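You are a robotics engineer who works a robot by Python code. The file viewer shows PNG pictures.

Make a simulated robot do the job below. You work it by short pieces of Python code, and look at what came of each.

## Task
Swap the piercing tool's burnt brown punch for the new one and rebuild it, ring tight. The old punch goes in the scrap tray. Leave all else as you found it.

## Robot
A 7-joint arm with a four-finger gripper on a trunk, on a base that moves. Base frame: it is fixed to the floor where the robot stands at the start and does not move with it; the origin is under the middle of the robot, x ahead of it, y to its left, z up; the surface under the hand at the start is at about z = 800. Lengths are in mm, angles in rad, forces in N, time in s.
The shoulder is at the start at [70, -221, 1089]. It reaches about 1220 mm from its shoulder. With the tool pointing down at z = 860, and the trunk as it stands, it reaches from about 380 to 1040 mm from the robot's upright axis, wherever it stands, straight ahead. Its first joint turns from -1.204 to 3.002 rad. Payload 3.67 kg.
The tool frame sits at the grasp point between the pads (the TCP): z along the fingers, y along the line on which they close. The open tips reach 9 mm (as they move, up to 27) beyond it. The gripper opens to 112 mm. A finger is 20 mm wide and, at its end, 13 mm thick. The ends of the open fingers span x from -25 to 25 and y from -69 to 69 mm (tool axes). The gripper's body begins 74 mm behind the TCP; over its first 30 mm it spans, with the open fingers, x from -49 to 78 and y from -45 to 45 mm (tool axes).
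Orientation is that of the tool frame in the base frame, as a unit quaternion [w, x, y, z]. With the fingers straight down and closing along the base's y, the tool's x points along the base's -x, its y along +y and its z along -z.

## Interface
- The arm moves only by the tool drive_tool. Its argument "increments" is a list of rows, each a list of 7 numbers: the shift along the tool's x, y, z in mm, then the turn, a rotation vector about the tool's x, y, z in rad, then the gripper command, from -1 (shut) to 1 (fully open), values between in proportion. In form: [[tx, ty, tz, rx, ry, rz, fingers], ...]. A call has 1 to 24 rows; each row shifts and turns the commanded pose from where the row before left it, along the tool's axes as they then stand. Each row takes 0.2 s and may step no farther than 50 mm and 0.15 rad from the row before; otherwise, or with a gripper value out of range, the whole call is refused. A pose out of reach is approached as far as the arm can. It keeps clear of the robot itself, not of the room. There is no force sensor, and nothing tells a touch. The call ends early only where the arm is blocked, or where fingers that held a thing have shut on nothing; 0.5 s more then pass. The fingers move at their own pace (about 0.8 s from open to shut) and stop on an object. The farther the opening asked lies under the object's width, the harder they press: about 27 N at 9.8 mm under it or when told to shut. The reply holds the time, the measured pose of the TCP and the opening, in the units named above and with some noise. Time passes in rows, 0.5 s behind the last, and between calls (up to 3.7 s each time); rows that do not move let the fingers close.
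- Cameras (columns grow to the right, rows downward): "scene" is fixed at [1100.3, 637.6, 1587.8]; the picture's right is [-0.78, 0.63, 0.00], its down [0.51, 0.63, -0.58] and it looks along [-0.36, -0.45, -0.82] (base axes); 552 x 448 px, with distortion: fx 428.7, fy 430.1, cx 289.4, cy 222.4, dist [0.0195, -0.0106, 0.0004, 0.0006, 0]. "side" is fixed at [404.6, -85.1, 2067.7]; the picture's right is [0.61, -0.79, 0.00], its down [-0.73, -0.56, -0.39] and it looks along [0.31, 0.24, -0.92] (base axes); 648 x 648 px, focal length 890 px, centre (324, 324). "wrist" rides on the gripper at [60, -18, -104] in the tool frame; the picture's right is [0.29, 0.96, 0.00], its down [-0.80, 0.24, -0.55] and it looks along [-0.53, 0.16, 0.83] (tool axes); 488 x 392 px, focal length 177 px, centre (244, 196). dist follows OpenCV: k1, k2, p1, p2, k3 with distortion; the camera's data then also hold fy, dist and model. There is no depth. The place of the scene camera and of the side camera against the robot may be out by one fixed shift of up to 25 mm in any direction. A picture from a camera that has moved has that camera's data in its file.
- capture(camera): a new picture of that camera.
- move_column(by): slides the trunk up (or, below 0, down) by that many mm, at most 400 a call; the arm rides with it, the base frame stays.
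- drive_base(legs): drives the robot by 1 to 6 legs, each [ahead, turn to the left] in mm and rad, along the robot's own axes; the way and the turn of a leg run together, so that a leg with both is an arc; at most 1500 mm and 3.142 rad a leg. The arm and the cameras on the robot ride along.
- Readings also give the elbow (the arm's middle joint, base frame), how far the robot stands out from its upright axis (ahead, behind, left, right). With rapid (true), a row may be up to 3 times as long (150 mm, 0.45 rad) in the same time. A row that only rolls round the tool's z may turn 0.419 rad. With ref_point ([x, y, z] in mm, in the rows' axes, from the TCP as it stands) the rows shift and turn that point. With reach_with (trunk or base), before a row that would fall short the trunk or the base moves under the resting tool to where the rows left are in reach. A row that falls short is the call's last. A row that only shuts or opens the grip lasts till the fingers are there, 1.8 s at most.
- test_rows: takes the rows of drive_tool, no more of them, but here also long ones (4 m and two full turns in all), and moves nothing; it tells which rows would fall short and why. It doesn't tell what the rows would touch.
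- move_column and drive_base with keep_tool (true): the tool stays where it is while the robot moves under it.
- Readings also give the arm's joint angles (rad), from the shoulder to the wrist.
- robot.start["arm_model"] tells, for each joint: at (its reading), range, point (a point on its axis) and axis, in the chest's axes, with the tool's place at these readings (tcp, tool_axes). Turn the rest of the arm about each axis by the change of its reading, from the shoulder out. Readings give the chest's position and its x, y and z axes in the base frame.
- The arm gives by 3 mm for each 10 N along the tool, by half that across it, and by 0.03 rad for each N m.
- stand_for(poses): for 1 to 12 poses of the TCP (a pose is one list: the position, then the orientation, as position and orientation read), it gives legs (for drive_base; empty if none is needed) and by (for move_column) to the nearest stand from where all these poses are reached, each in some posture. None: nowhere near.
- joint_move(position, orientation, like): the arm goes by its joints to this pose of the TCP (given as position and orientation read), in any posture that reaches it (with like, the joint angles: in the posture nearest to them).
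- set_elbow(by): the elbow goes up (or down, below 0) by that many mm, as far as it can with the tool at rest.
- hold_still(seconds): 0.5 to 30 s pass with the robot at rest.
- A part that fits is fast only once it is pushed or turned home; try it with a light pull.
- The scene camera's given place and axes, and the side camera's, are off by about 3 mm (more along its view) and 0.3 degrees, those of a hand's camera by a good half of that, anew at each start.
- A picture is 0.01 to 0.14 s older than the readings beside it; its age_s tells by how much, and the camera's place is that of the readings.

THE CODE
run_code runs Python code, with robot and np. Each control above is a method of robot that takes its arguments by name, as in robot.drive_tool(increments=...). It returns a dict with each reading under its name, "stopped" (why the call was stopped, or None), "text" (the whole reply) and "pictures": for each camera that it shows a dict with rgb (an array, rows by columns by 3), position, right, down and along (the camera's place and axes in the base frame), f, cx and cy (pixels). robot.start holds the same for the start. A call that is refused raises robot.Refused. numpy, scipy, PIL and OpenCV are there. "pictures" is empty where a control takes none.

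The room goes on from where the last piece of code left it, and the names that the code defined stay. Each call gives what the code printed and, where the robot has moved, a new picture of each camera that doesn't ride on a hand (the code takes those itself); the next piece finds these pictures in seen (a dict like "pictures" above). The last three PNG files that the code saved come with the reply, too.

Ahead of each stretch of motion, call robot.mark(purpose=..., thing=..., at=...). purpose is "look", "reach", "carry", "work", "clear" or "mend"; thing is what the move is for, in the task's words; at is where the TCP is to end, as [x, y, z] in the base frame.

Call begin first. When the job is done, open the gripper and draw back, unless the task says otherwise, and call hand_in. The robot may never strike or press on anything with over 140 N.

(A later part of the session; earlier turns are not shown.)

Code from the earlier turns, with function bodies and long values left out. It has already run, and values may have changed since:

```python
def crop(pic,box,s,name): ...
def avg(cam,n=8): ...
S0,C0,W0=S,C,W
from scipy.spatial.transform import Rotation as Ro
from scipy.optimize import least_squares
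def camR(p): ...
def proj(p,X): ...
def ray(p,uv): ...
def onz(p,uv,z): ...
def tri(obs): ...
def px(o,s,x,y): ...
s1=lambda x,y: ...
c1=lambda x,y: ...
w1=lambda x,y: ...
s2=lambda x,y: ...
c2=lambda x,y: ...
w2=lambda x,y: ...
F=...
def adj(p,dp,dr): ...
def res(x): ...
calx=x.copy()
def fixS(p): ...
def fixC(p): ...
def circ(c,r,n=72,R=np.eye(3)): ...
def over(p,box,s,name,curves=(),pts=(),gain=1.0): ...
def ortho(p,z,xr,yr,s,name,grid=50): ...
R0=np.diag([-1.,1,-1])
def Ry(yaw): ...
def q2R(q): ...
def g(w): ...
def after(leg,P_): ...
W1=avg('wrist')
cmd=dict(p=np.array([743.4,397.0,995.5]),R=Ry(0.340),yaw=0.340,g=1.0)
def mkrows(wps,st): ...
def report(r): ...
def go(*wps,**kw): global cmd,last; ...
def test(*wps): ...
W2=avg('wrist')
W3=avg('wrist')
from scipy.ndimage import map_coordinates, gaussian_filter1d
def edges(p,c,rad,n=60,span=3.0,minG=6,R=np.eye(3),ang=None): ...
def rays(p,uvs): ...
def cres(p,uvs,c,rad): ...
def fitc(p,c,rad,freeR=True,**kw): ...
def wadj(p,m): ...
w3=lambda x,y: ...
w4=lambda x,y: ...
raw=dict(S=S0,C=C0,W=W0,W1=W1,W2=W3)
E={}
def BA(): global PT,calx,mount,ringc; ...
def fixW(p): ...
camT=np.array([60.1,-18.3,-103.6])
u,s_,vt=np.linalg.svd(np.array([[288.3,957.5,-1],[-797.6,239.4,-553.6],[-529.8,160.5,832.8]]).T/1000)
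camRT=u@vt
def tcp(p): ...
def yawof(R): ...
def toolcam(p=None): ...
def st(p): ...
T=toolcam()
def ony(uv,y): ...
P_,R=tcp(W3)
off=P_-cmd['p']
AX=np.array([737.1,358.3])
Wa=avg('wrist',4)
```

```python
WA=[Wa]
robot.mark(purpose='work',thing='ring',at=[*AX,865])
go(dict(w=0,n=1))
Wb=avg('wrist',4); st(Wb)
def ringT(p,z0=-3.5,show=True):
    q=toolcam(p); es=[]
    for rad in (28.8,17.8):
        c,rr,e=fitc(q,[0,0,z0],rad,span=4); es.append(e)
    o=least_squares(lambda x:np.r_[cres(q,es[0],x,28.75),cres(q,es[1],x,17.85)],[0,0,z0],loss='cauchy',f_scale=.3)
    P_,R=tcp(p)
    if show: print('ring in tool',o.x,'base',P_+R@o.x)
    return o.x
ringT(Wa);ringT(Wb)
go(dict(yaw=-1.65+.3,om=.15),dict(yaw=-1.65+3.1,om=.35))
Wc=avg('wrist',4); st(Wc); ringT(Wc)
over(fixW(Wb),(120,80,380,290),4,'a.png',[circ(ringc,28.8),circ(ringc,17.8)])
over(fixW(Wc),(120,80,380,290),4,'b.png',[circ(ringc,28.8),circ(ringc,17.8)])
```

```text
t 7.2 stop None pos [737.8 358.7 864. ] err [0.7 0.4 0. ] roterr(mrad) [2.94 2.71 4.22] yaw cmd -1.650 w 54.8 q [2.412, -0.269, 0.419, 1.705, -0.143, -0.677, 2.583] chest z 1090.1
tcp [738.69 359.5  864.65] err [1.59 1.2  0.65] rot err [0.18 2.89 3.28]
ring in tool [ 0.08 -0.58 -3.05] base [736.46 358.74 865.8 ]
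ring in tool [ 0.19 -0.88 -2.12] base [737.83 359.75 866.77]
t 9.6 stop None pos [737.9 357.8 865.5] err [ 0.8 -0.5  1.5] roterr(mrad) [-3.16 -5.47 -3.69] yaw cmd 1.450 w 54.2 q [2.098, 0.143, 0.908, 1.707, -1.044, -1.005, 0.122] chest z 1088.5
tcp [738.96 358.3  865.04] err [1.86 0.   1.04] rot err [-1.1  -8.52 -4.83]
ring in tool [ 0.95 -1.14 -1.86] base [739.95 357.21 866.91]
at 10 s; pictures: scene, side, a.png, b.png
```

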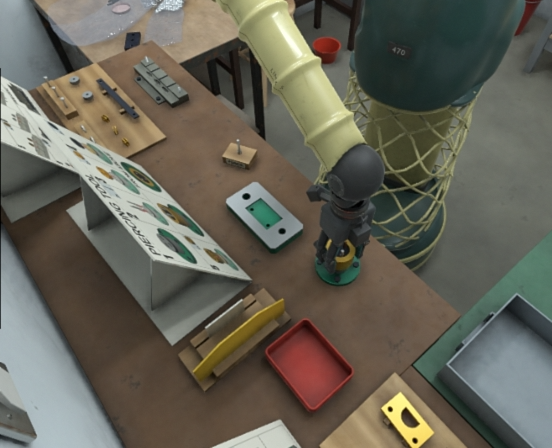

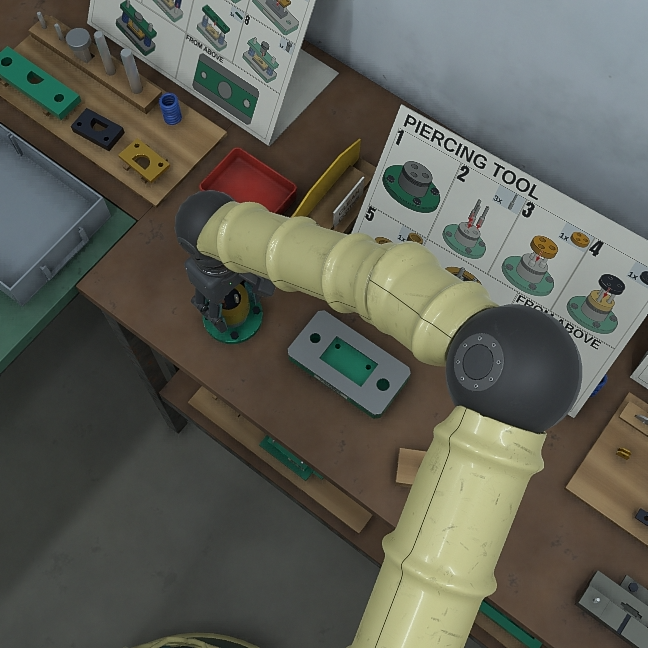

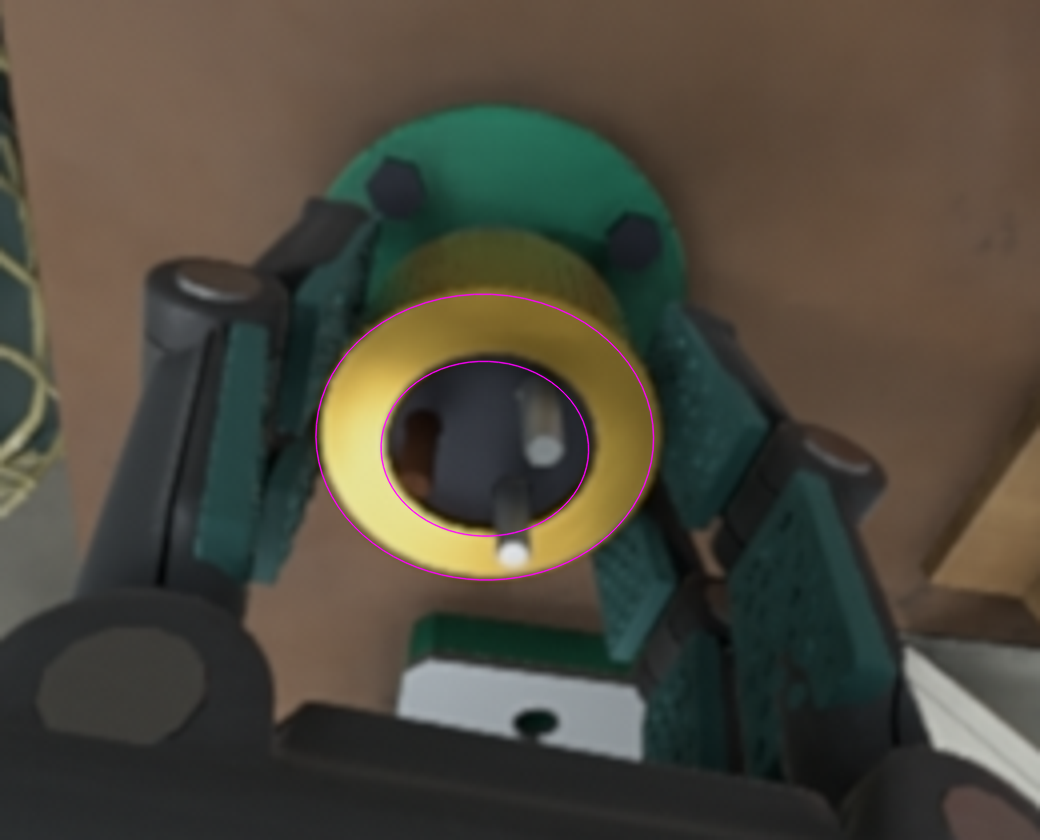

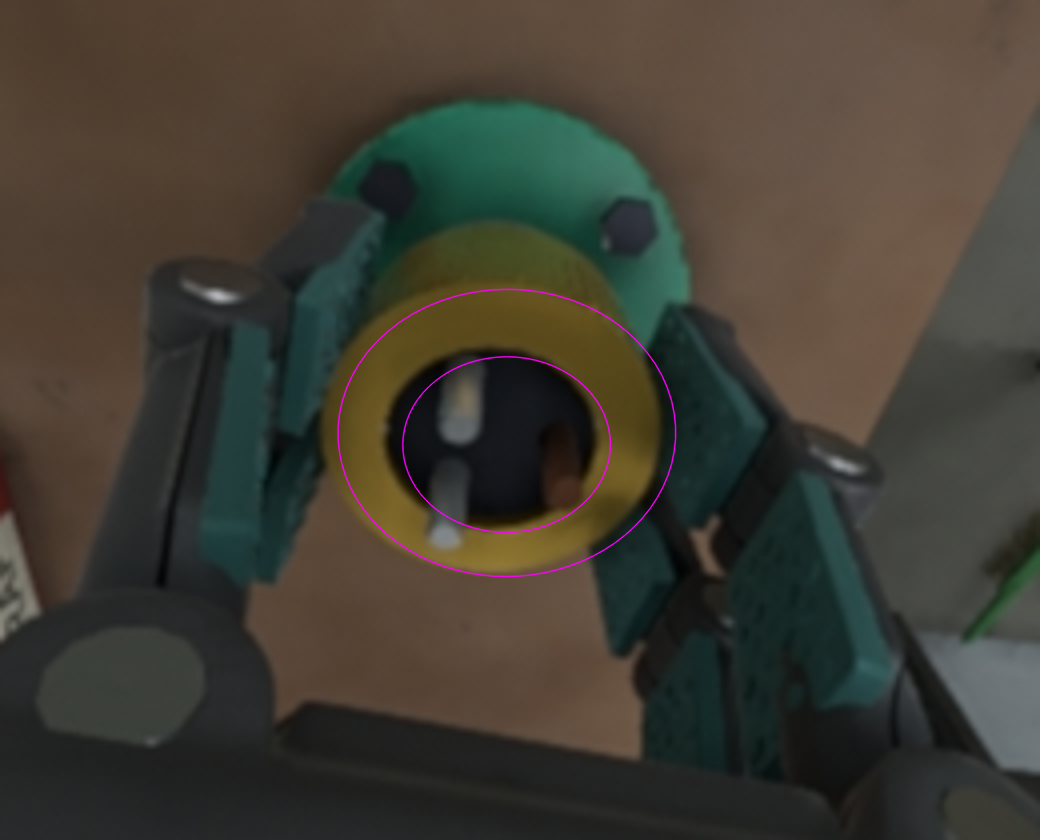

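```python
wc=lambda x,y:px((120,80),4,x,y)
def tipsz(p,obs):
    q=toolcam(p); rc=ringT(p,show=False); P_,R=tcp(p); Rv=Ry(yawof(R))
    for k,uv in obs.items():
        d=Rv.T@np.r_[PT[k][:2]-ringc[:2],0]
        o=least_squares(lambda z:proj(q,rc+d+[0,0,z[0]])[0]-uv,[-13]); print(k,'tip above ring',-o.x,o.fun)
tipsz(Wb,dict(pA=wc(543,450),pB=wc(513,554)))
tipsz(Wc,dict(pB=wc(459,428),pA=wc(445,536)))
def flangeT(p,z0=55):
    q=toolcam(p); c,rr,e=fitc(q,[0,0,z0],46,span=4,ang=(-1.4,0.9),freeR=False); return c,rr
print(flangeT(Wb),flangeT(Wc))
test(dict(yaw=4.25,om=.35))
print(last['text'])
Sx=avg('side'); over(fixS(Sx),(190,265,280,355),11,'a.png',[circ(ringc,28.8),circ(ringc,17.8),circ(ringc-[0,0,32],28.8)],gain=1.8)
```

```text
pA tip above ring [13.4] [ 0.19 -0.02]
pB tip above ring [13.56] [ 0.14 -0.  ]
pB tip above ring [12.89] [0.48 0.04]
pA tip above ring [12.97] [-0.09 -0.01]
(array([ 0.02, -0.84, 55.  ]), 46) (array([ 1.01, -1.12, 55.  ]), 46)
8 every row is in reach
t: 9.6
position: [737.9, 357.8, 865.5]
orientation: [0.001, -0.662, 0.75, -0.003]
width: 54.2
joint angles: [2.098, 0.143, 0.908, 1.707, -1.044, -1.005, 0.122]
elbow: [699.2, -57.5, 1332.3]
joints allow a turn about the tool's z of: [3.142, -3.142]
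trunk travel left (down, up): [-537.0, 303.0]
robot x, y, heading: [115.1, 19.2, 0.336]
stands out: [759.0, 280.0, 300.0, 349.0]
chest position: [113.6, 20.3, 1088.5]
chest axes: [[0.9428, 0.3333, -0.0001], [-0.3333, 0.9428, 0.0005], [0.0003, -0.0004, 1.0]]
at 10 s; pictures: scene, side, a.png
```

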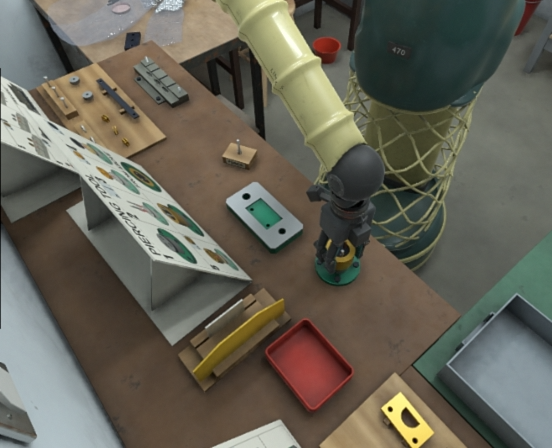

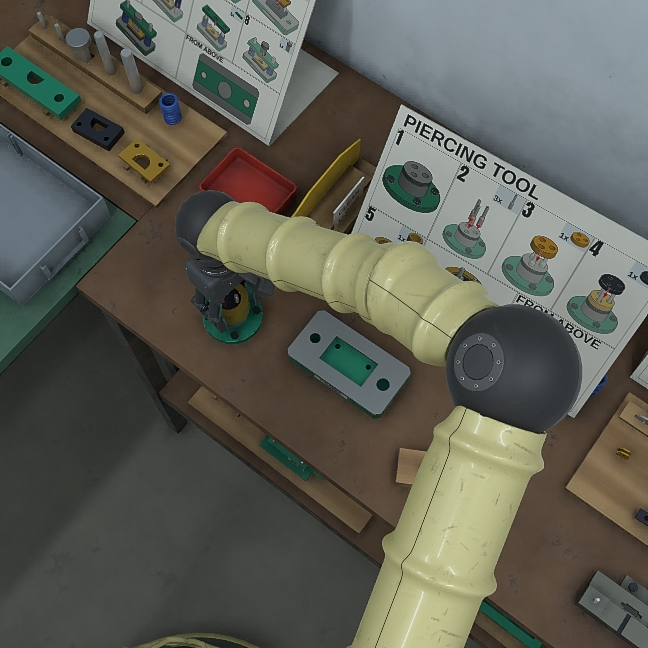

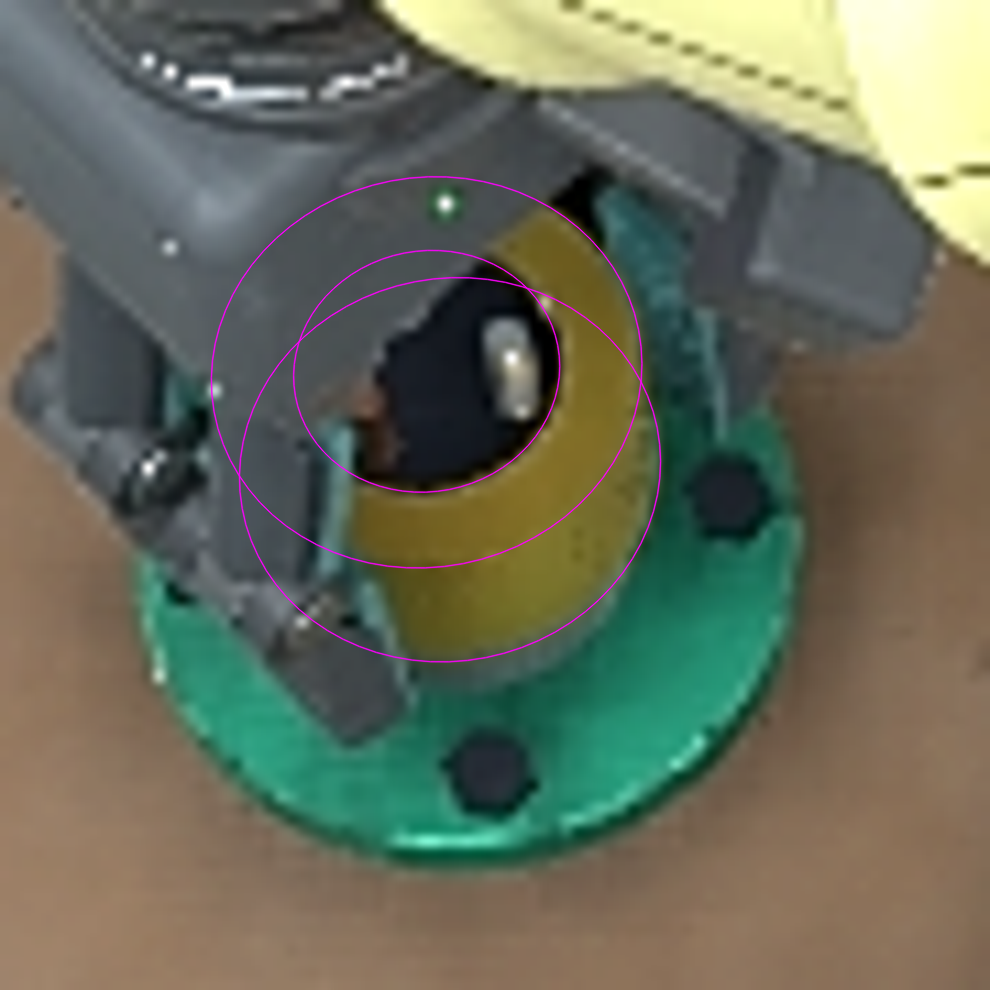

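```python
mount=mount.copy(); mount[:3]+=camRT.T@np.array([0,1.0,0])
robot.mark(purpose='work',thing='ring',at=[*AX,868])
go(dict(p=[*AX,866],yaw=1.59,n=1),dict(yaw=4.2,om=.38),dict(p=[*AX,868],yaw=4.34,n=1))
Wd=avg('wrist',4); st(Wd); ringT(Wd)
over(fixW(Wd),(120,80,380,290),4,'a.png',gain=1.3)
print(last['text'])
```

```text
t 11.8 stop None pos [737.1 357.1 866.3] err [ 0.  -1.2 -1.7] roterr(mrad) [ 1.13 -1.65 -1.87] yaw cmd 4.340 w 54.2 q [1.866, 0.274, 1.21, 1.707, -1.318, -1.265, -2.655] chest z 1088.0
tcp [737.46 357.84 865.86] err [ 0.36 -0.46 -2.14] rot err [ 0.62  0.37 -2.96]
ring in tool [ 1.12 -0.04 -1.94] base [737.83 358.89 867.81]
t: 11.8
position: [737.1, 357.1, 866.3]
orientation: [0.0, 0.826, 0.563, 0.001]
width: 54.2
joint angles: [1.866, 0.274, 1.21, 1.707, -1.318, -1.265, -2.655]
elbow: [752.2, -103.7, 1224.8]
joints allow a turn about the tool's z of: [6.109, -0.349]
trunk travel left (down, up): [-537.0, 303.0]
robot x, y, heading: [115.1, 19.2, 0.336]
stands out: [754.0, 280.0, 300.0, 411.0]
chest position: [114.0, 20.5, 1088.0]
chest axes: [[0.9428, 0.3333, -0.0006], [-0.3333, 0.9428, 0.0004], [0.0007, -0.0002, 1.0]]
at 12 s; pictures: scene, side, a.png
```

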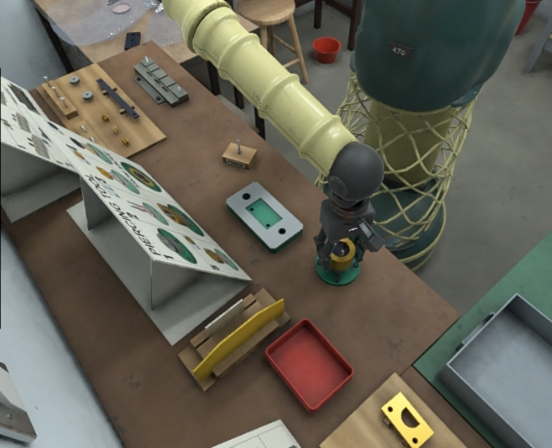

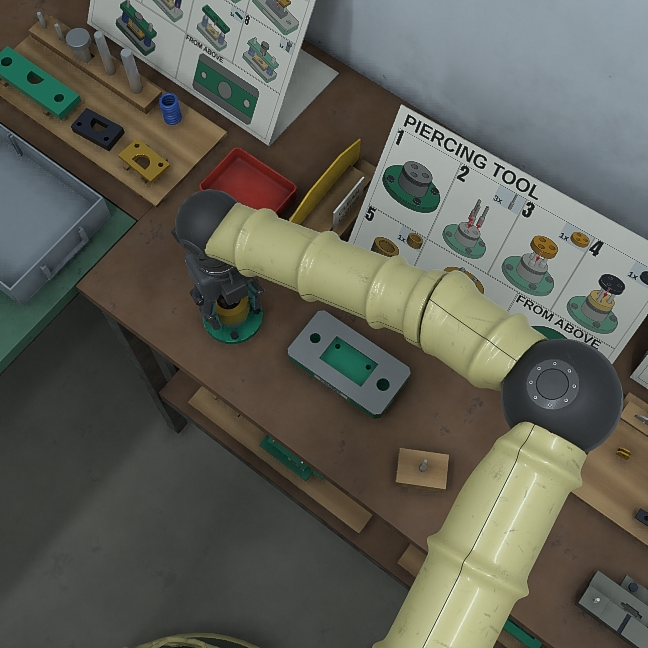

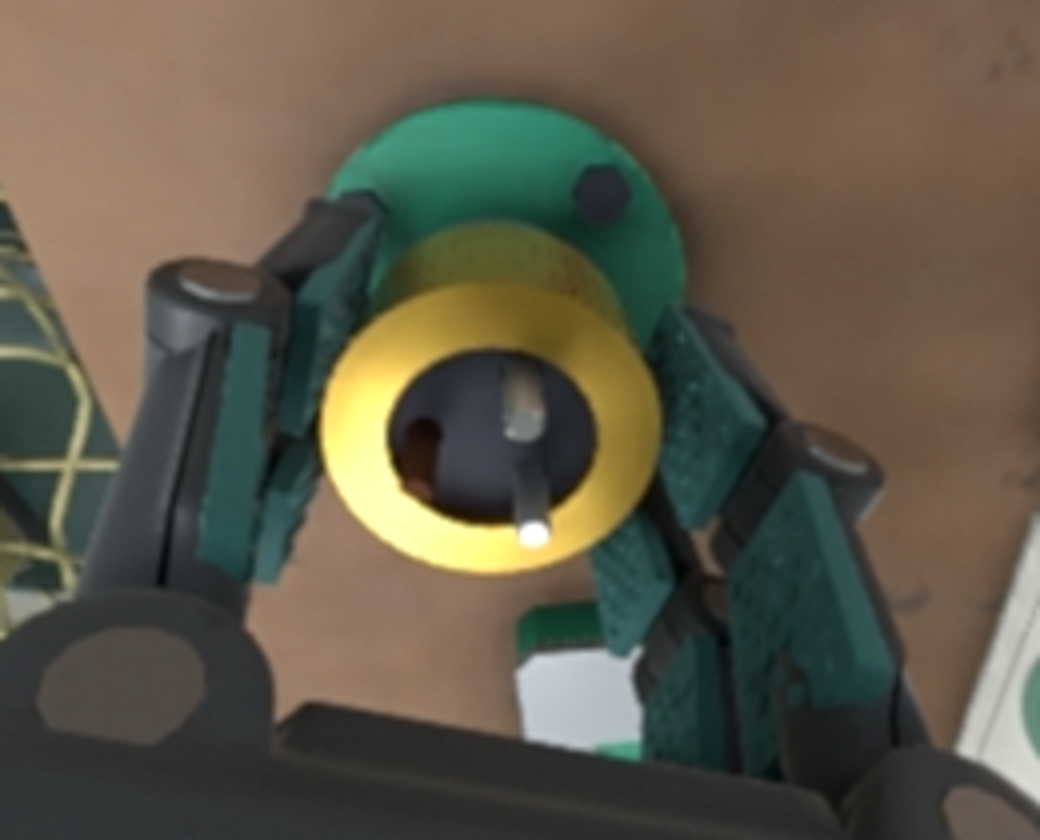

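```python
tipsz(Wd,dict(pA=wc(523,425),pB=wc(534,534)))
go(dict(p=[*AX,871],yaw=4.48,n=1))
We=avg('wrist',4); st(We); ringT(We)
over(fixW(We),(120,80,380,290),4,'a.png',gain=1.0)
```

```text
pA tip above ring [11.18] [ 0.43 -0.03]
pB tip above ring [11.71] [-0.07  0.01]
t 12.4 stop None pos [737.1 357.1 866.4] err [ 0.  -1.2 -4.6] roterr(mrad) [-3.14 -2.48  1.39] yaw cmd 4.480 w 54.2 q [1.857, 0.276, 1.22, 1.707, -1.326, -1.278, -2.794] chest z 1088.8
tcp [738.07 358.76 866.28] err [ 0.97  0.46 -4.72] rot err [-4.27 -1.65  0.45]
ring in tool [ 1.07 -0.   -1.89] base [738.3  359.81 868.16]
at 12 s; pictures: scene, side, a.png
```

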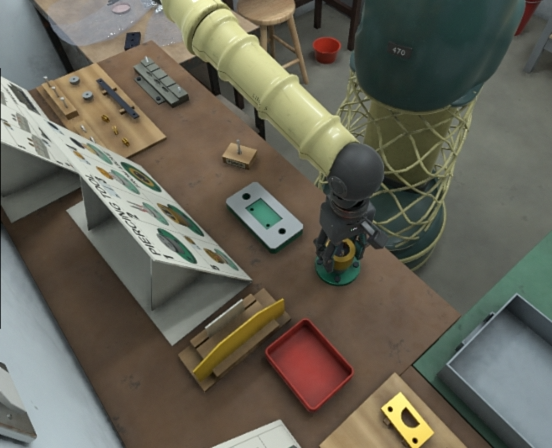

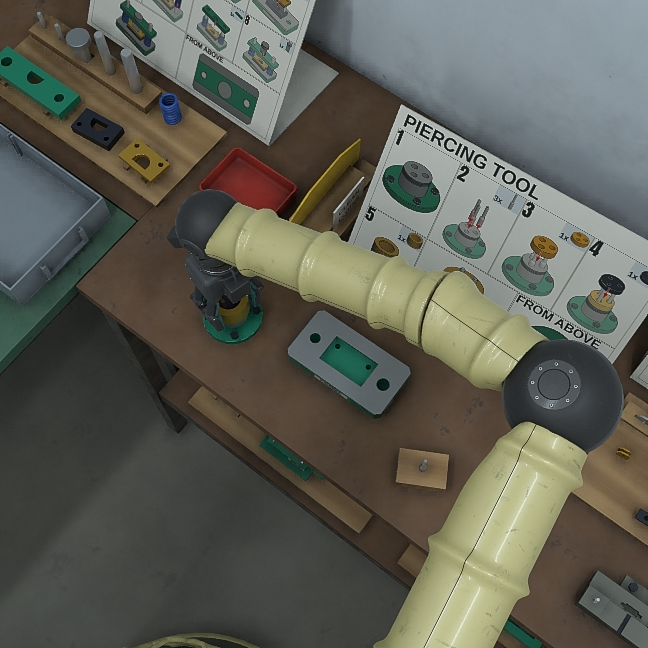

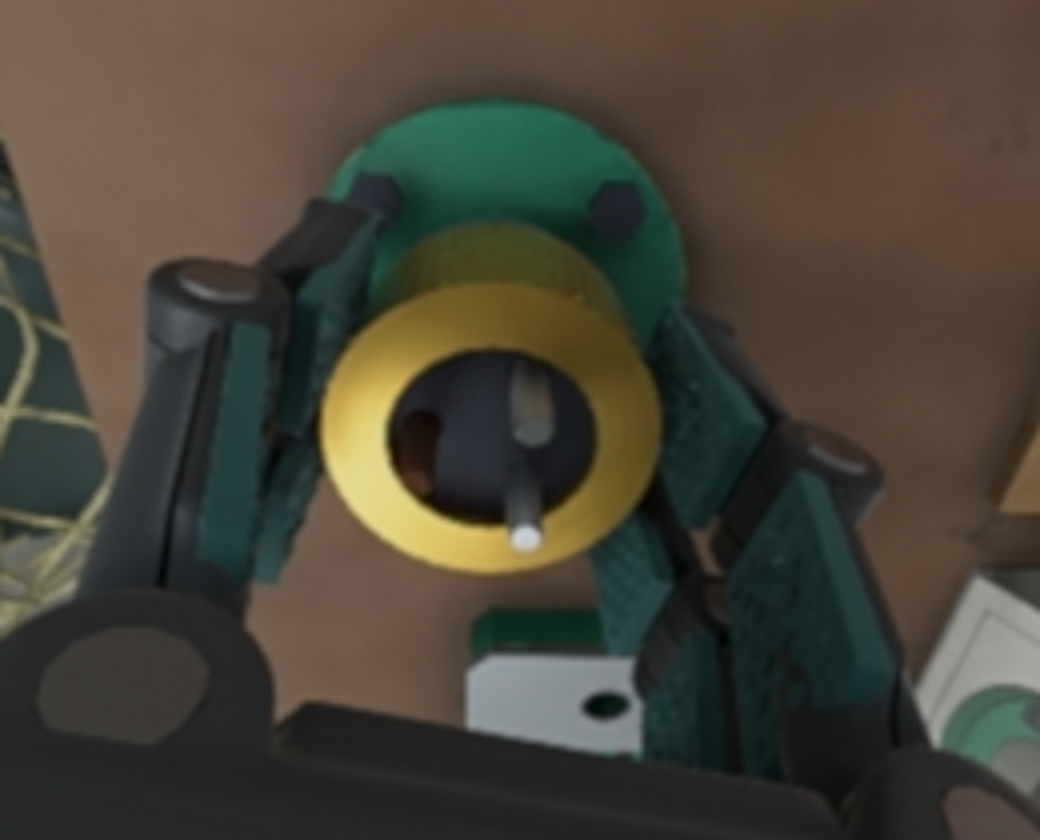

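```python
robot.mark(purpose='work',thing='ring',at=[*AX,870])
w=[dict(p=[*AX,866.5],n=1,w=72),dict(n=1),dict(yaw=-1.5,om=.41)]
test(*w)
go(*w)
Wf=avg('wrist',4); st(Wf); ringT(Wf)
go(dict(w=0,n=1),dict(p=[*AX,870.5],yaw=-1.36,n=1),dict(yaw=0.3,om=.4))
Wg=avg('wrist',4); st(Wg); ringT(Wg)
over(fixW(Wg),(120,80,380,290),4,'a.png',gain=1.0)
```

```text
17 every row is in reach
t 16.3 stop None pos [736.4 359.  866.2] err [-0.7  0.7 -0.3] roterr(mrad) [ 4.19  1.56 -1.47] yaw cmd -1.500 w 72.0 q [2.398, -0.229, 0.456, 1.709, -0.232, -0.684, 2.506] chest z 1087.5
tcp [737.01 358.82 866.79] err [-0.09  0.52  0.29] rot err [3.49 0.15 0.37]
ring in tool [ 0.33  0.82 -2.45] base [737.8  359.19 869.24]
t 18.6 stop None pos [737.4 356.3 868.1] err [ 0.3 -2.  -2.4] roterr(mrad) [-8.51  2.76  3.32] yaw cmd 0.300 w 55.4 q [2.217, 0.038, 0.75, 1.707, -0.826, -0.876, 1.136] chest z 1087.2
tcp [737.2  357.27 867.67] err [ 0.1  -1.03 -2.83] rot err [-7.2   1.51  1.4 ]
ring in tool [-0.27  0.27 -1.47] base [737.38 357.62 869.13]
at 19 s; pictures: scene, side, a.png
```

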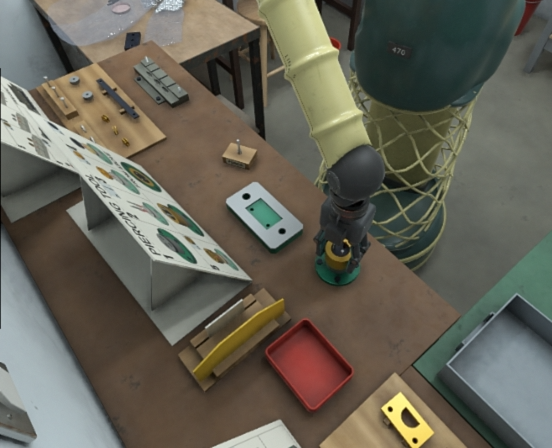

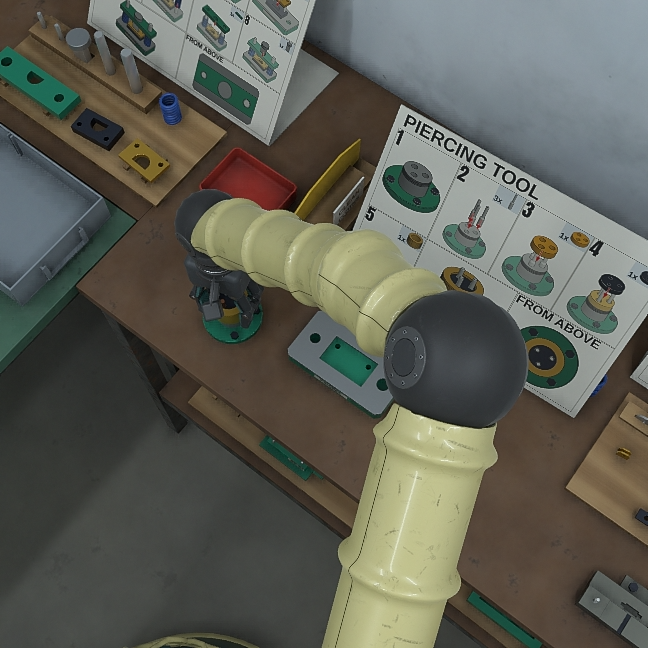

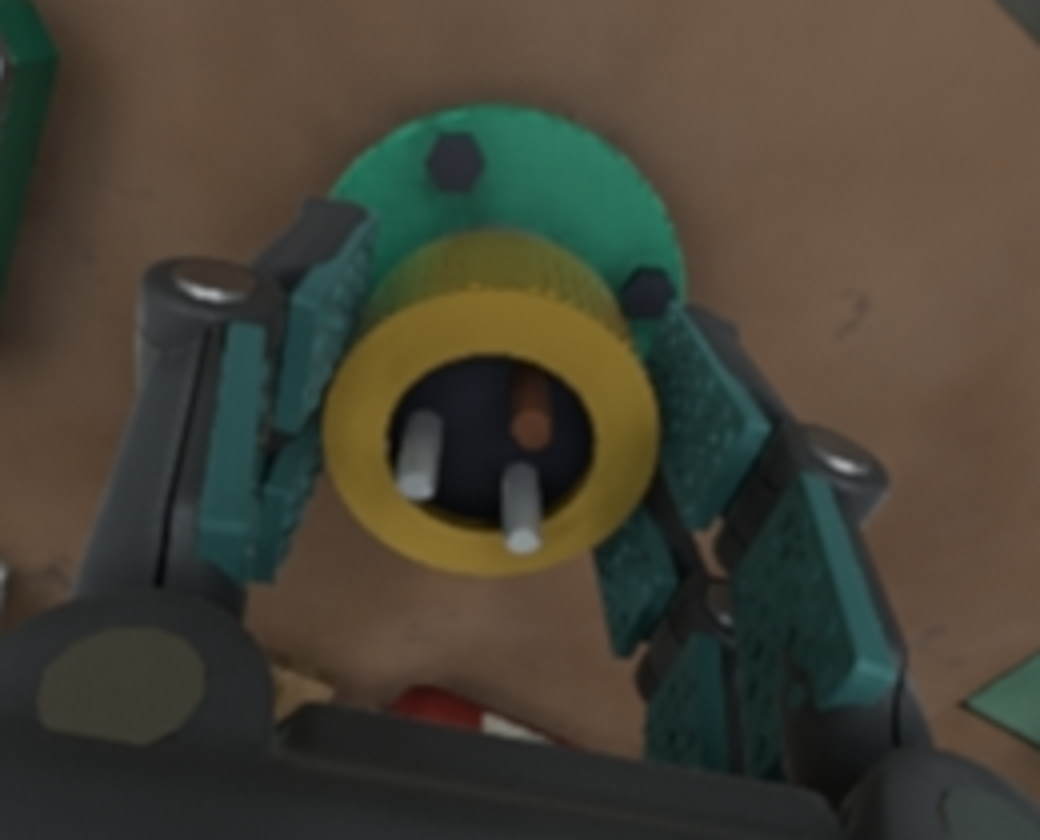

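```python
for y1,z1 in [(1.68,872),(3.06,872.5),(4.44,873)]:
    go(dict(p=[*AX,z1],yaw=cmd['yaw']+.14,n=1),dict(yaw=y1,om=.415))
    Wg=avg('wrist',4); st(Wg); ringT(Wg)
    if (tcp(Wg)[0][2]+last['position'][2])/2-z1>-1.5: break
over(fixW(Wg),(120,80,380,290),4,'a.png',gain=1.0)
```

```text
t 19.9 stop None pos [738.5 356.5 867.8] err [ 1.4 -1.8 -4.2] roterr(mrad) [-10.99  -6.27  -1.66] yaw cmd 1.680 w 55.4 q [2.063, 0.168, 0.958, 1.705, -1.094, -1.059, -0.084] chest z 1089.1
tcp [738.94 357.69 867.19] err [ 1.84 -0.61 -4.81] rot err [-10.82  -7.78  -2.95]
ring in tool [ 0.06  0.26 -1.51] base [738.68 357.62 868.7 ]
t 21.1 stop None pos [738.3 358.2 869.3] err [ 1.2 -0.1 -3.2] roterr(mrad) [-2.24 -5.91 -4.44] yaw cmd 3.060 w 55.4 q [1.937, 0.243, 1.121, 1.705, -1.248, -1.192, -1.398] chest z 1089.6
tcp [737.96 357.87 868.22] err [ 0.86 -0.43 -4.28] rot err [-1.23 -4.87 -3.88]
ring in tool [-0.13  0.33 -1.25] base [737.8  357.55 869.47]
t 22.4 stop None pos [737.2 358.9 869.6] err [ 0.1  0.6 -3.4] roterr(mrad) [-0.38 -2.8  -5.8 ] yaw cmd 4.440 w 55.4 q [1.848, 0.279, 1.236, 1.707, -1.337, -1.288, -2.749] chest z 1087.3
tcp [737.91 360.63 869.47] err [ 0.81  2.33 -3.53] rot err [ 0.46 -1.72 -3.52]
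ring in tool [-0.33  0.42 -1.01] base [738.23 360.2  870.48]
at 22 s; pictures: scene, side, a.png
```

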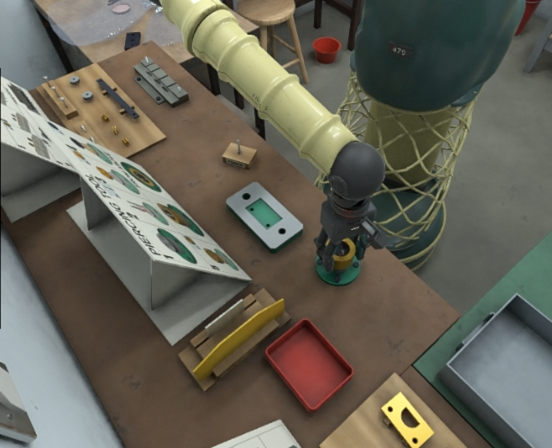

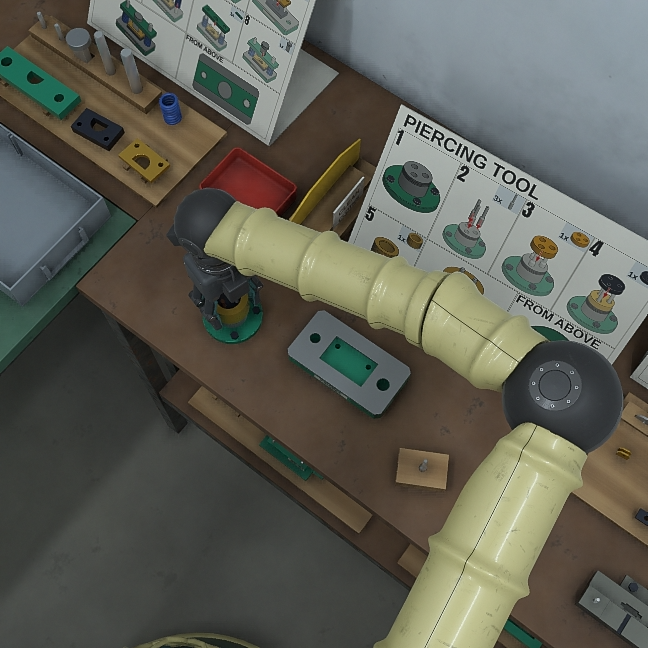

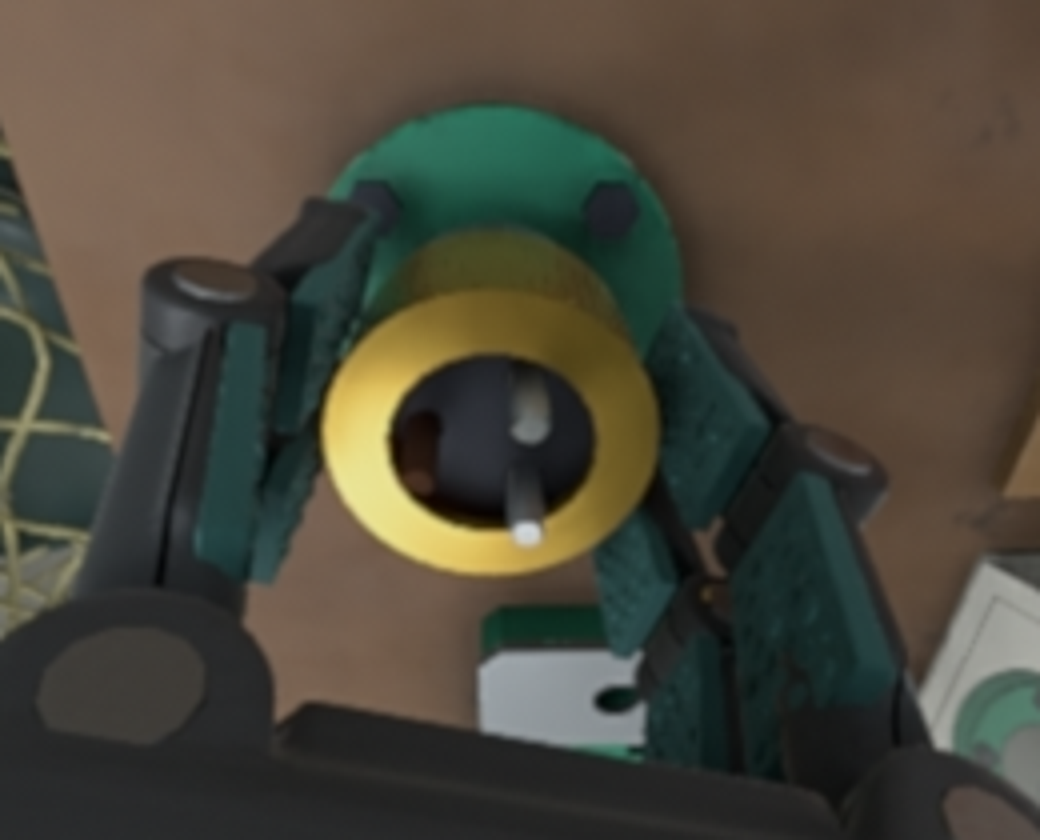

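```python
tipsz(Wg,dict(pA=wc(530,426),pB=wc(527,531)))
robot.mark(purpose='work',thing='ring',at=[*AX,874])
go(dict(p=[*AX,868.5],n=1,w=72),dict(n=1),dict(yaw=-1.5,om=.41))
go(dict(w=0,n=1))
for y1,z1 in [(-0.12,873.5),(1.4,874),(2.9,874.5),(4.44,875)]:
    go(dict(p=[*AX,z1],yaw=cmd['yaw']+.14,n=1),dict(yaw=y1,om=.415))
    Wg=avg('wrist',4); st(Wg); ringT(Wg)
    if (tcp(Wg)[0][2]+last['position'][2])/2-z1>-1.5: break
over(fixW(Wg),(120,80,380,290),4,'a.png',gain=1.0)
```

```text
pA tip above ring [8.94] [ 0.13 -0.01]
pB tip above ring [9.22] [-0.1   0.01]
t 26.3 stop None pos [736.7 358.9 868.4] err [-0.4  0.6 -0.1] roterr(mrad) [ 0.1  -2.83 -8.58] yaw cmd -1.500 w 72.1 q [2.391, -0.213, 0.475, 1.705, -0.281, -0.696, 2.555] chest z 1089.2
t 27.3 stop None pos [737.4 358.9 869.5] err [0.3 0.6 1. ] roterr(mrad) [ 0.1  -2.83 -1.47] yaw cmd -1.500 w 55.6 q [2.389, -0.213, 0.475, 1.703, -0.283, -0.698, 2.55] chest z 1089.2
t 28.5 stop None pos [735.4 357.7 870.1] err [-1.7 -0.6 -3.4] roterr(mrad) [-1.88  2.12 -4.09] yaw cmd -0.120 w 55.3 q [2.248, 0.005, 0.709, 1.707, -0.756, -0.84, 1.515] chest z 1090.6
tcp [736.92 357.68 869.1 ] err [-0.18 -0.62 -4.4 ] rot err [-3.66  2.63 -3.41]
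ring in tool [-0.57 -0.36 -0.59] base [737.45 357.26 869.69]
t 30.0 stop None pos [737.5 356.3 871.4] err [ 0.4 -2.  -2.6] roterr(mrad) [-10.23  -3.38   2.28] yaw cmd 1.400 w 55.3 q [2.079, 0.161, 0.944, 1.705, -1.072, -1.045, 0.18] chest z 1090.5
tcp [737.93 357.13 870.77] err [ 0.83 -1.17 -3.23] rot err [-9.49 -5.16  2.97]
ring in tool [-0.29 -0.48 -0.54] base [738.46 357.34 871.31]
t 31.6 stop None pos [738.8 356.7 871.1] err [ 1.7 -1.6 -3.4] roterr(mrad) [-4.69 -5.47  1.07] yaw cmd 2.900 w 55.3 q [1.943, 0.243, 1.121, 1.707, -1.244, -1.196, -1.243] chest z 1090.5
tcp [738.71 357.2  871.02] err [ 1.61 -1.1  -3.48] rot err [-2.54 -6.22  0.73]
ring in tool [-0.27 -0.37 -0.36] base [738.54 357.63 871.38]
t 32.9 stop None pos [737.8 357.9 871.9] err [ 0.7 -0.4 -3.1] roterr(mrad) [ 2.03 -5.99 -1.41] yaw cmd 4.440 w 55.3 q [1.841, 0.284, 1.251, 1.705, -1.344, -1.302, -2.747] chest z 1088.0
tcp [739.33 359.95 872.17] err [ 2.23  1.65 -2.83] rot err [ 0.53 -2.77 -1.75]
ring in tool [-0.63 -0.3   0.03] base [738.88 359.42 872.14]
at 33 s; pictures: scene, side, a.png
```

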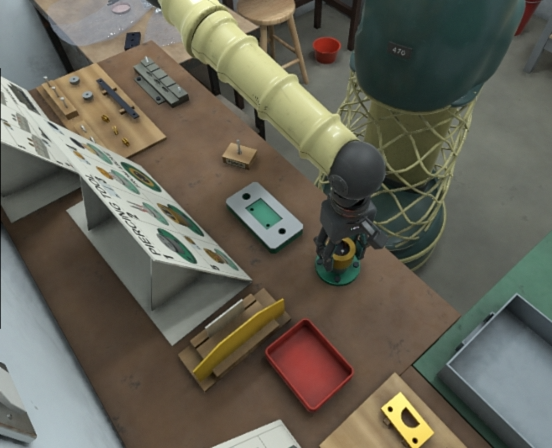

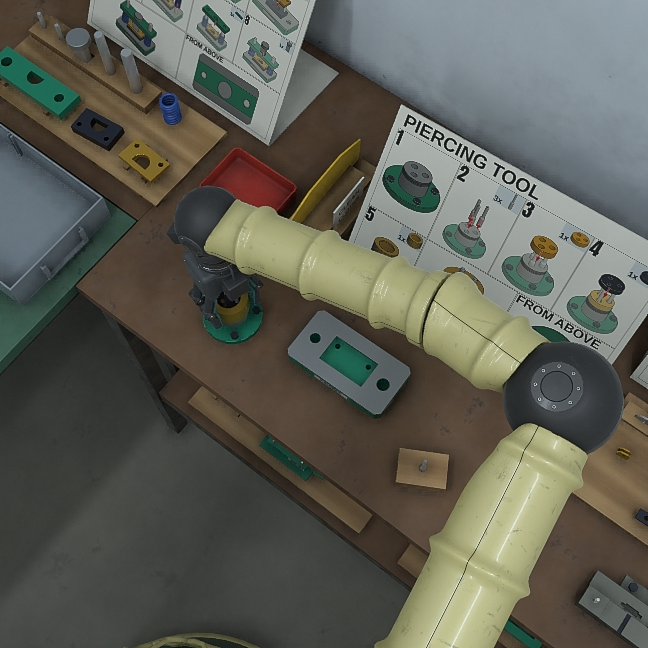

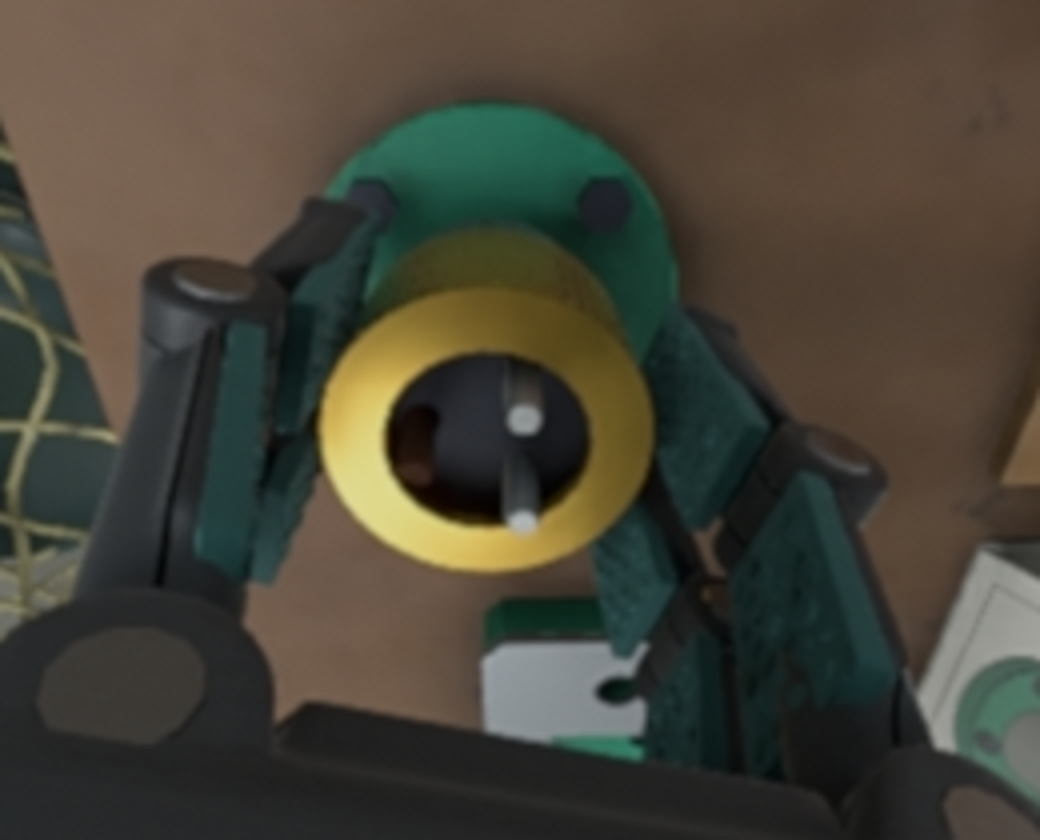

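```python
tipsz(Wg,dict(pA=wc(525,419),pB=wc(522,521)))
AX=np.array([737.7,357.8])
robot.mark(purpose='work',thing='ring',at=[*AX,876])
go(dict(p=[*AX,869.5],n=1,w=72),dict(n=1),dict(yaw=-1.5,om=.41))
go(dict(w=0,n=1))
for y1,z1 in [(-0.12,875),(1.4,875.5),(2.9,876),(4.44,876.5)]:
    go(dict(p=[*AX,z1],yaw=cmd['yaw']+.14,n=1),dict(yaw=y1,om=.415))
    Wg=avg('wrist',4); st(Wg); ringT(Wg)
    if (tcp(Wg)[0][2]+last['position'][2])/2-z1>-1.7: break
over(fixW(Wg),(120,80,380,290),4,'a.png',gain=1.0)
```

```text
pA tip above ring [7.68] [ 0.01 -0.  ]
pB tip above ring [7.41] [-0.15  0.01]
t 36.9 stop None pos [736.3 358.7 868.8] err [-1.4  0.9 -0.7] roterr(mrad) [-1.46  1.36 -8.58] yaw cmd -1.500 w 71.7 q [2.374, -0.178, 0.506, 1.703, -0.351, -0.714, 2.604] chest z 1089.2
t 38.0 stop None pos [737.5 358.8 870. ] err [-0.2  1.   0.5] roterr(mrad) [ 1.36  1.46 -0.1 ] yaw cmd -1.500 w 54.5 q [2.374, -0.176, 0.506, 1.703, -0.353, -0.712, 2.597] chest z 1089.2
t 39.3 stop None pos [737.  358.9 874.8] err [-0.7  1.1 -0.2] roterr(mrad) [ 3.99 -0.24 -2.09] yaw cmd -0.120 w 54.5 q [2.234, 0.031, 0.74, 1.707, -0.796, -0.864, 1.538] chest z 1089.1
tcp [736.84 359.86 875.21] err [-0.86  2.06  0.21] rot err [1.52 0.13 0.44]
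ring in tool [ 0.12  0.04 -1.78] base [736.73 359.91 876.99]
at 39 s; pictures: scene, side, a.png
```

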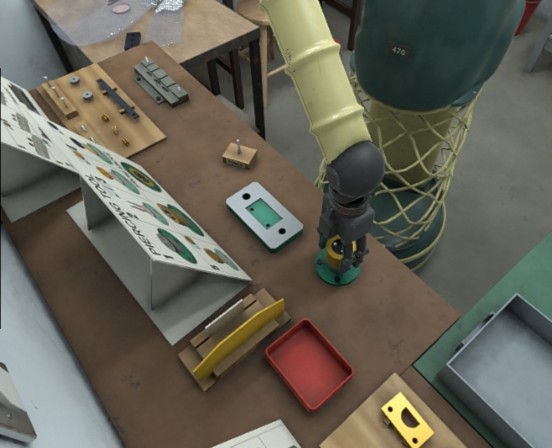

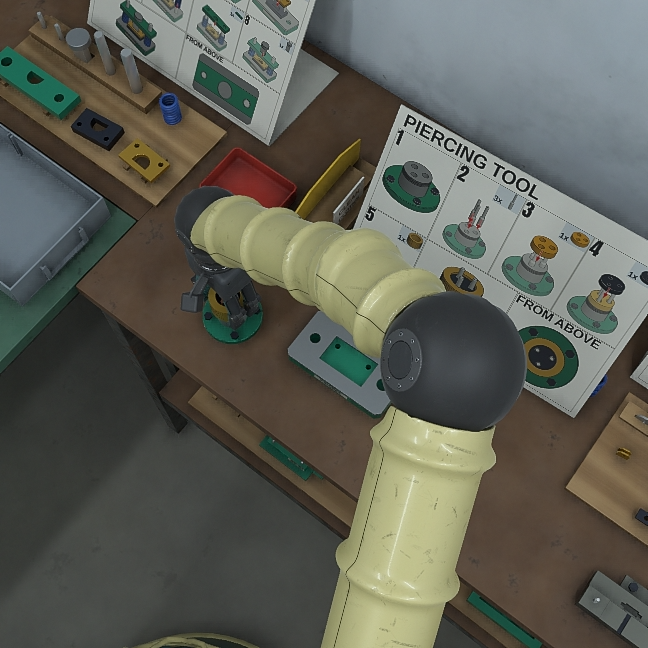

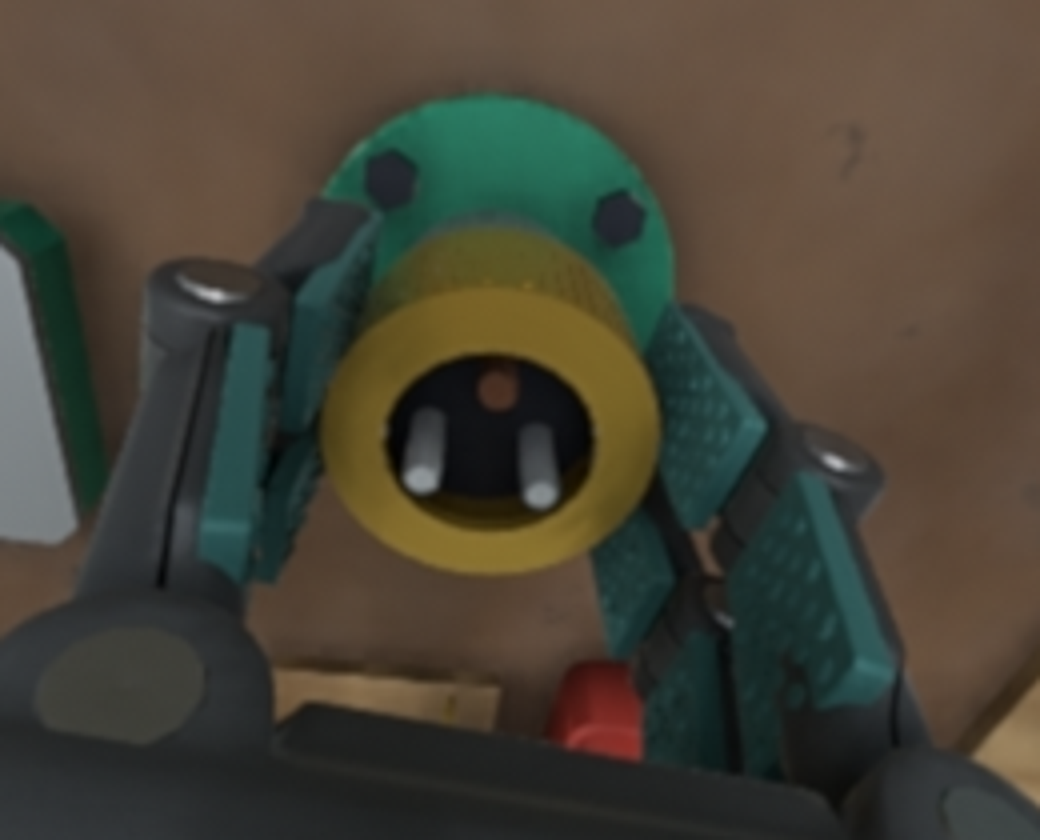

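```python
Wring=Wg
q=toolcam(Wg)
for z in (28,30,32): print(z,fitc(q,[0.1,0,z],28.75,freeR=False,ang=(-1.2,.6),n=30)[:2], (proj(q,[28.75*np.cos(-.3),28.75*np.sin(-.3),z])-[120,80])*4)
RP=np.array([808,480.])
robot.mark(purpose='carry',thing='ring',at=[*RP,830])
go(dict(p=[*AX,885],n=1),dict(p=[*AX,922],n=3),dict(p=[AX[0]+10,AX[1]+20,930],n=1),dict(p=[790,448,915],n=3),dict(p=[806,476,880],n=2),dict(p=[*RP,838],n=2))
Wh=avg('wrist',4); st(Wh); ringT(Wh)
over(fixW(Wh),(0,0,488,392),2.5,'a.png',gain=1.0)
Cx=avg('scene');Sx=avg('side')
over(fixC(Cx),(305,225,375,295),14,'b.png')
over(fixS(Sx),(190,265,280,355),11,'c.png',gain=1.5)
```

```text
28 (array([ 0.79,  0.  , 28.  ]), 28.75) [[489.37 231.06]]
30 (array([ 0.35,  0.22, 30.  ]), 28.75) [[489.44 228.05]]
32 (array([-0.06,  0.38, 32.  ]), 28.75) [[489.52 225.11]]
t 40.6 stop stopped in row 5: the held thing left the tool; the commanded pose is now the measured one pos [741.7 369.9 927.1] err [ -66.3 -110.1   89.1] roterr(mrad) [-3.75  4.23 -2.09] yaw cmd -0.120 w 0.0 q [2.272, 0.044, 0.784, 1.662, -0.749, -0.958, 1.504] chest z 1088.9
t: 40.6
position: [741.7, 369.9, 927.1]
orientation: [-0.002, 0.061, 0.998, -0.002]
width: 0.0
joint angles: [2.272, 0.044, 0.784, 1.662, -0.749, -0.958, 1.504]
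elbow: [640.4, -23.4, 1405.5]
joints allow a turn about the tool's z of: [1.92, -4.712]
trunk travel left (down, up): [-536.0, 304.0]
robot x, y, heading: [114.2, 19.8, 0.345]
stands out: [776.0, 280.0, 300.0, 307.0]
chest position: [113.5, 19.5, 1088.9]
chest axes: [[0.9428, 0.3334, -0.0003], [-0.3334, 0.9428, -0.0003], [0.0002, 0.0004, 1.0]]
stopped in row 5: the held thing left the tool; the commanded pose is now the measured one
Traceback (most recent call last):
  File "code24", line 7, in <module>
    go(dict(p=[*AX,885],n=1),dict(p=[*AX,922],n=3),dict(p=[AX[0]+10,AX[1]+20,930],n=1),dict(p=[790,448,915],n=3),dict(p=[806,476,880],n=2),dict(p=[*RP,838],n=2))
    ~~^^^^^^^^^^^^^^^^^^^^^^^^^^^^^^^^^^^^^^^^^^^^^^^^^^^^^^^^^^^^^^^^^^^^^^^^^^^^^^^^^^^^^^^^^^^^^^^^^^^^^^^^^^^^^^^^^^^^^^^^^^^^^^^^^^^^^^^^^^^^^^^^^^^^^^^^^^^
  File "code11", line 26, in go
    if last['stopped']: print(last['text']); raise RuntimeError('stopped')
                                             ^^^^^^^^^^^^^^^^^^^^^^^^^^^^^
RuntimeError: stopped
at 41 s; pictures: scene, side
```

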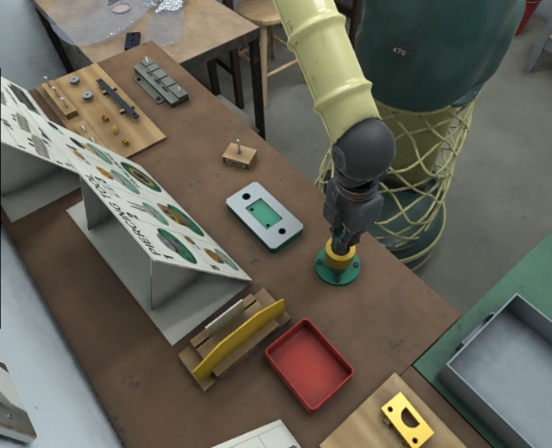

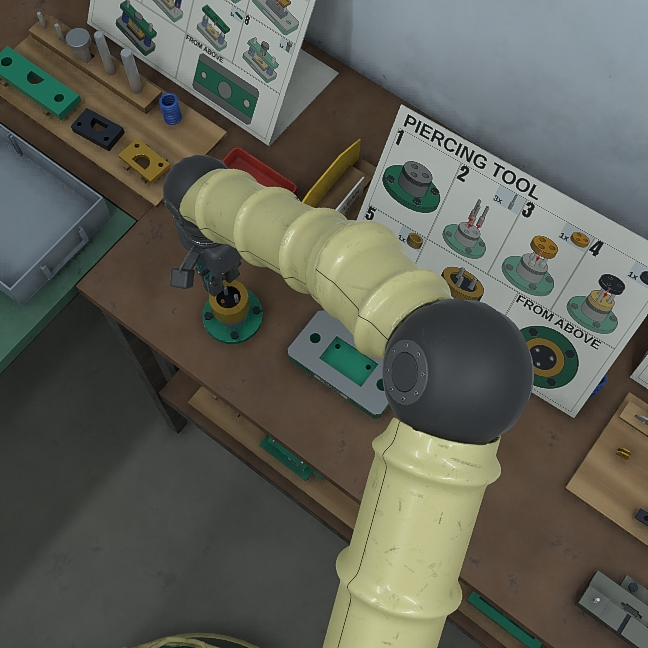

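```python
Wh=avg('wrist',6)
P_,R=tcp(Wh); print(P_,yawof(R))
Pm=(P_+np.array(last['position']))/2
cmd=dict(p=Pm,R=R,yaw=yawof(R),g=-1.)
Cx=avg('scene');Sx=avg('side')
for z in (868,872,876):
  for q in (fixC(Cx),fixS(Sx),fixW(Wh)):
    print(z,fitc(q,[*ringc[:2],z],28.75,freeR=False)[0])
rc=ringc+[0,0,6]
cv=[circ(rc,28.75),circ(rc,17.85),circ(rc-[0,0,33],28.75)]
over(fixW(Wh),(120,60,380,290),4,'a.png',cv,gain=1.3)
over(fixC(Cx),(305,215,375,295),13,'b.png',cv)
over(fixS(Sx),(190,255,280,355),10,'c.png',cv,gain=1.5)
```

```text
[743.78 370.35 926.37] -0.12300868049365103
868 [735.08 356.65 868.  ]
868 [738.31 359.87 868.  ]
868 [739.49 357.41 868.  ]
872 [736.88 358.15 872.  ]
872 [737.18 358.46 872.  ]
872 [738.35 358.41 872.  ]
876 [738.72 359.58 876.  ]
876 [736.02 357.01 876.  ]
876 [737.69 358.81 876.  ]
at 41 s; pictures: a.png, b.png, c.png
```

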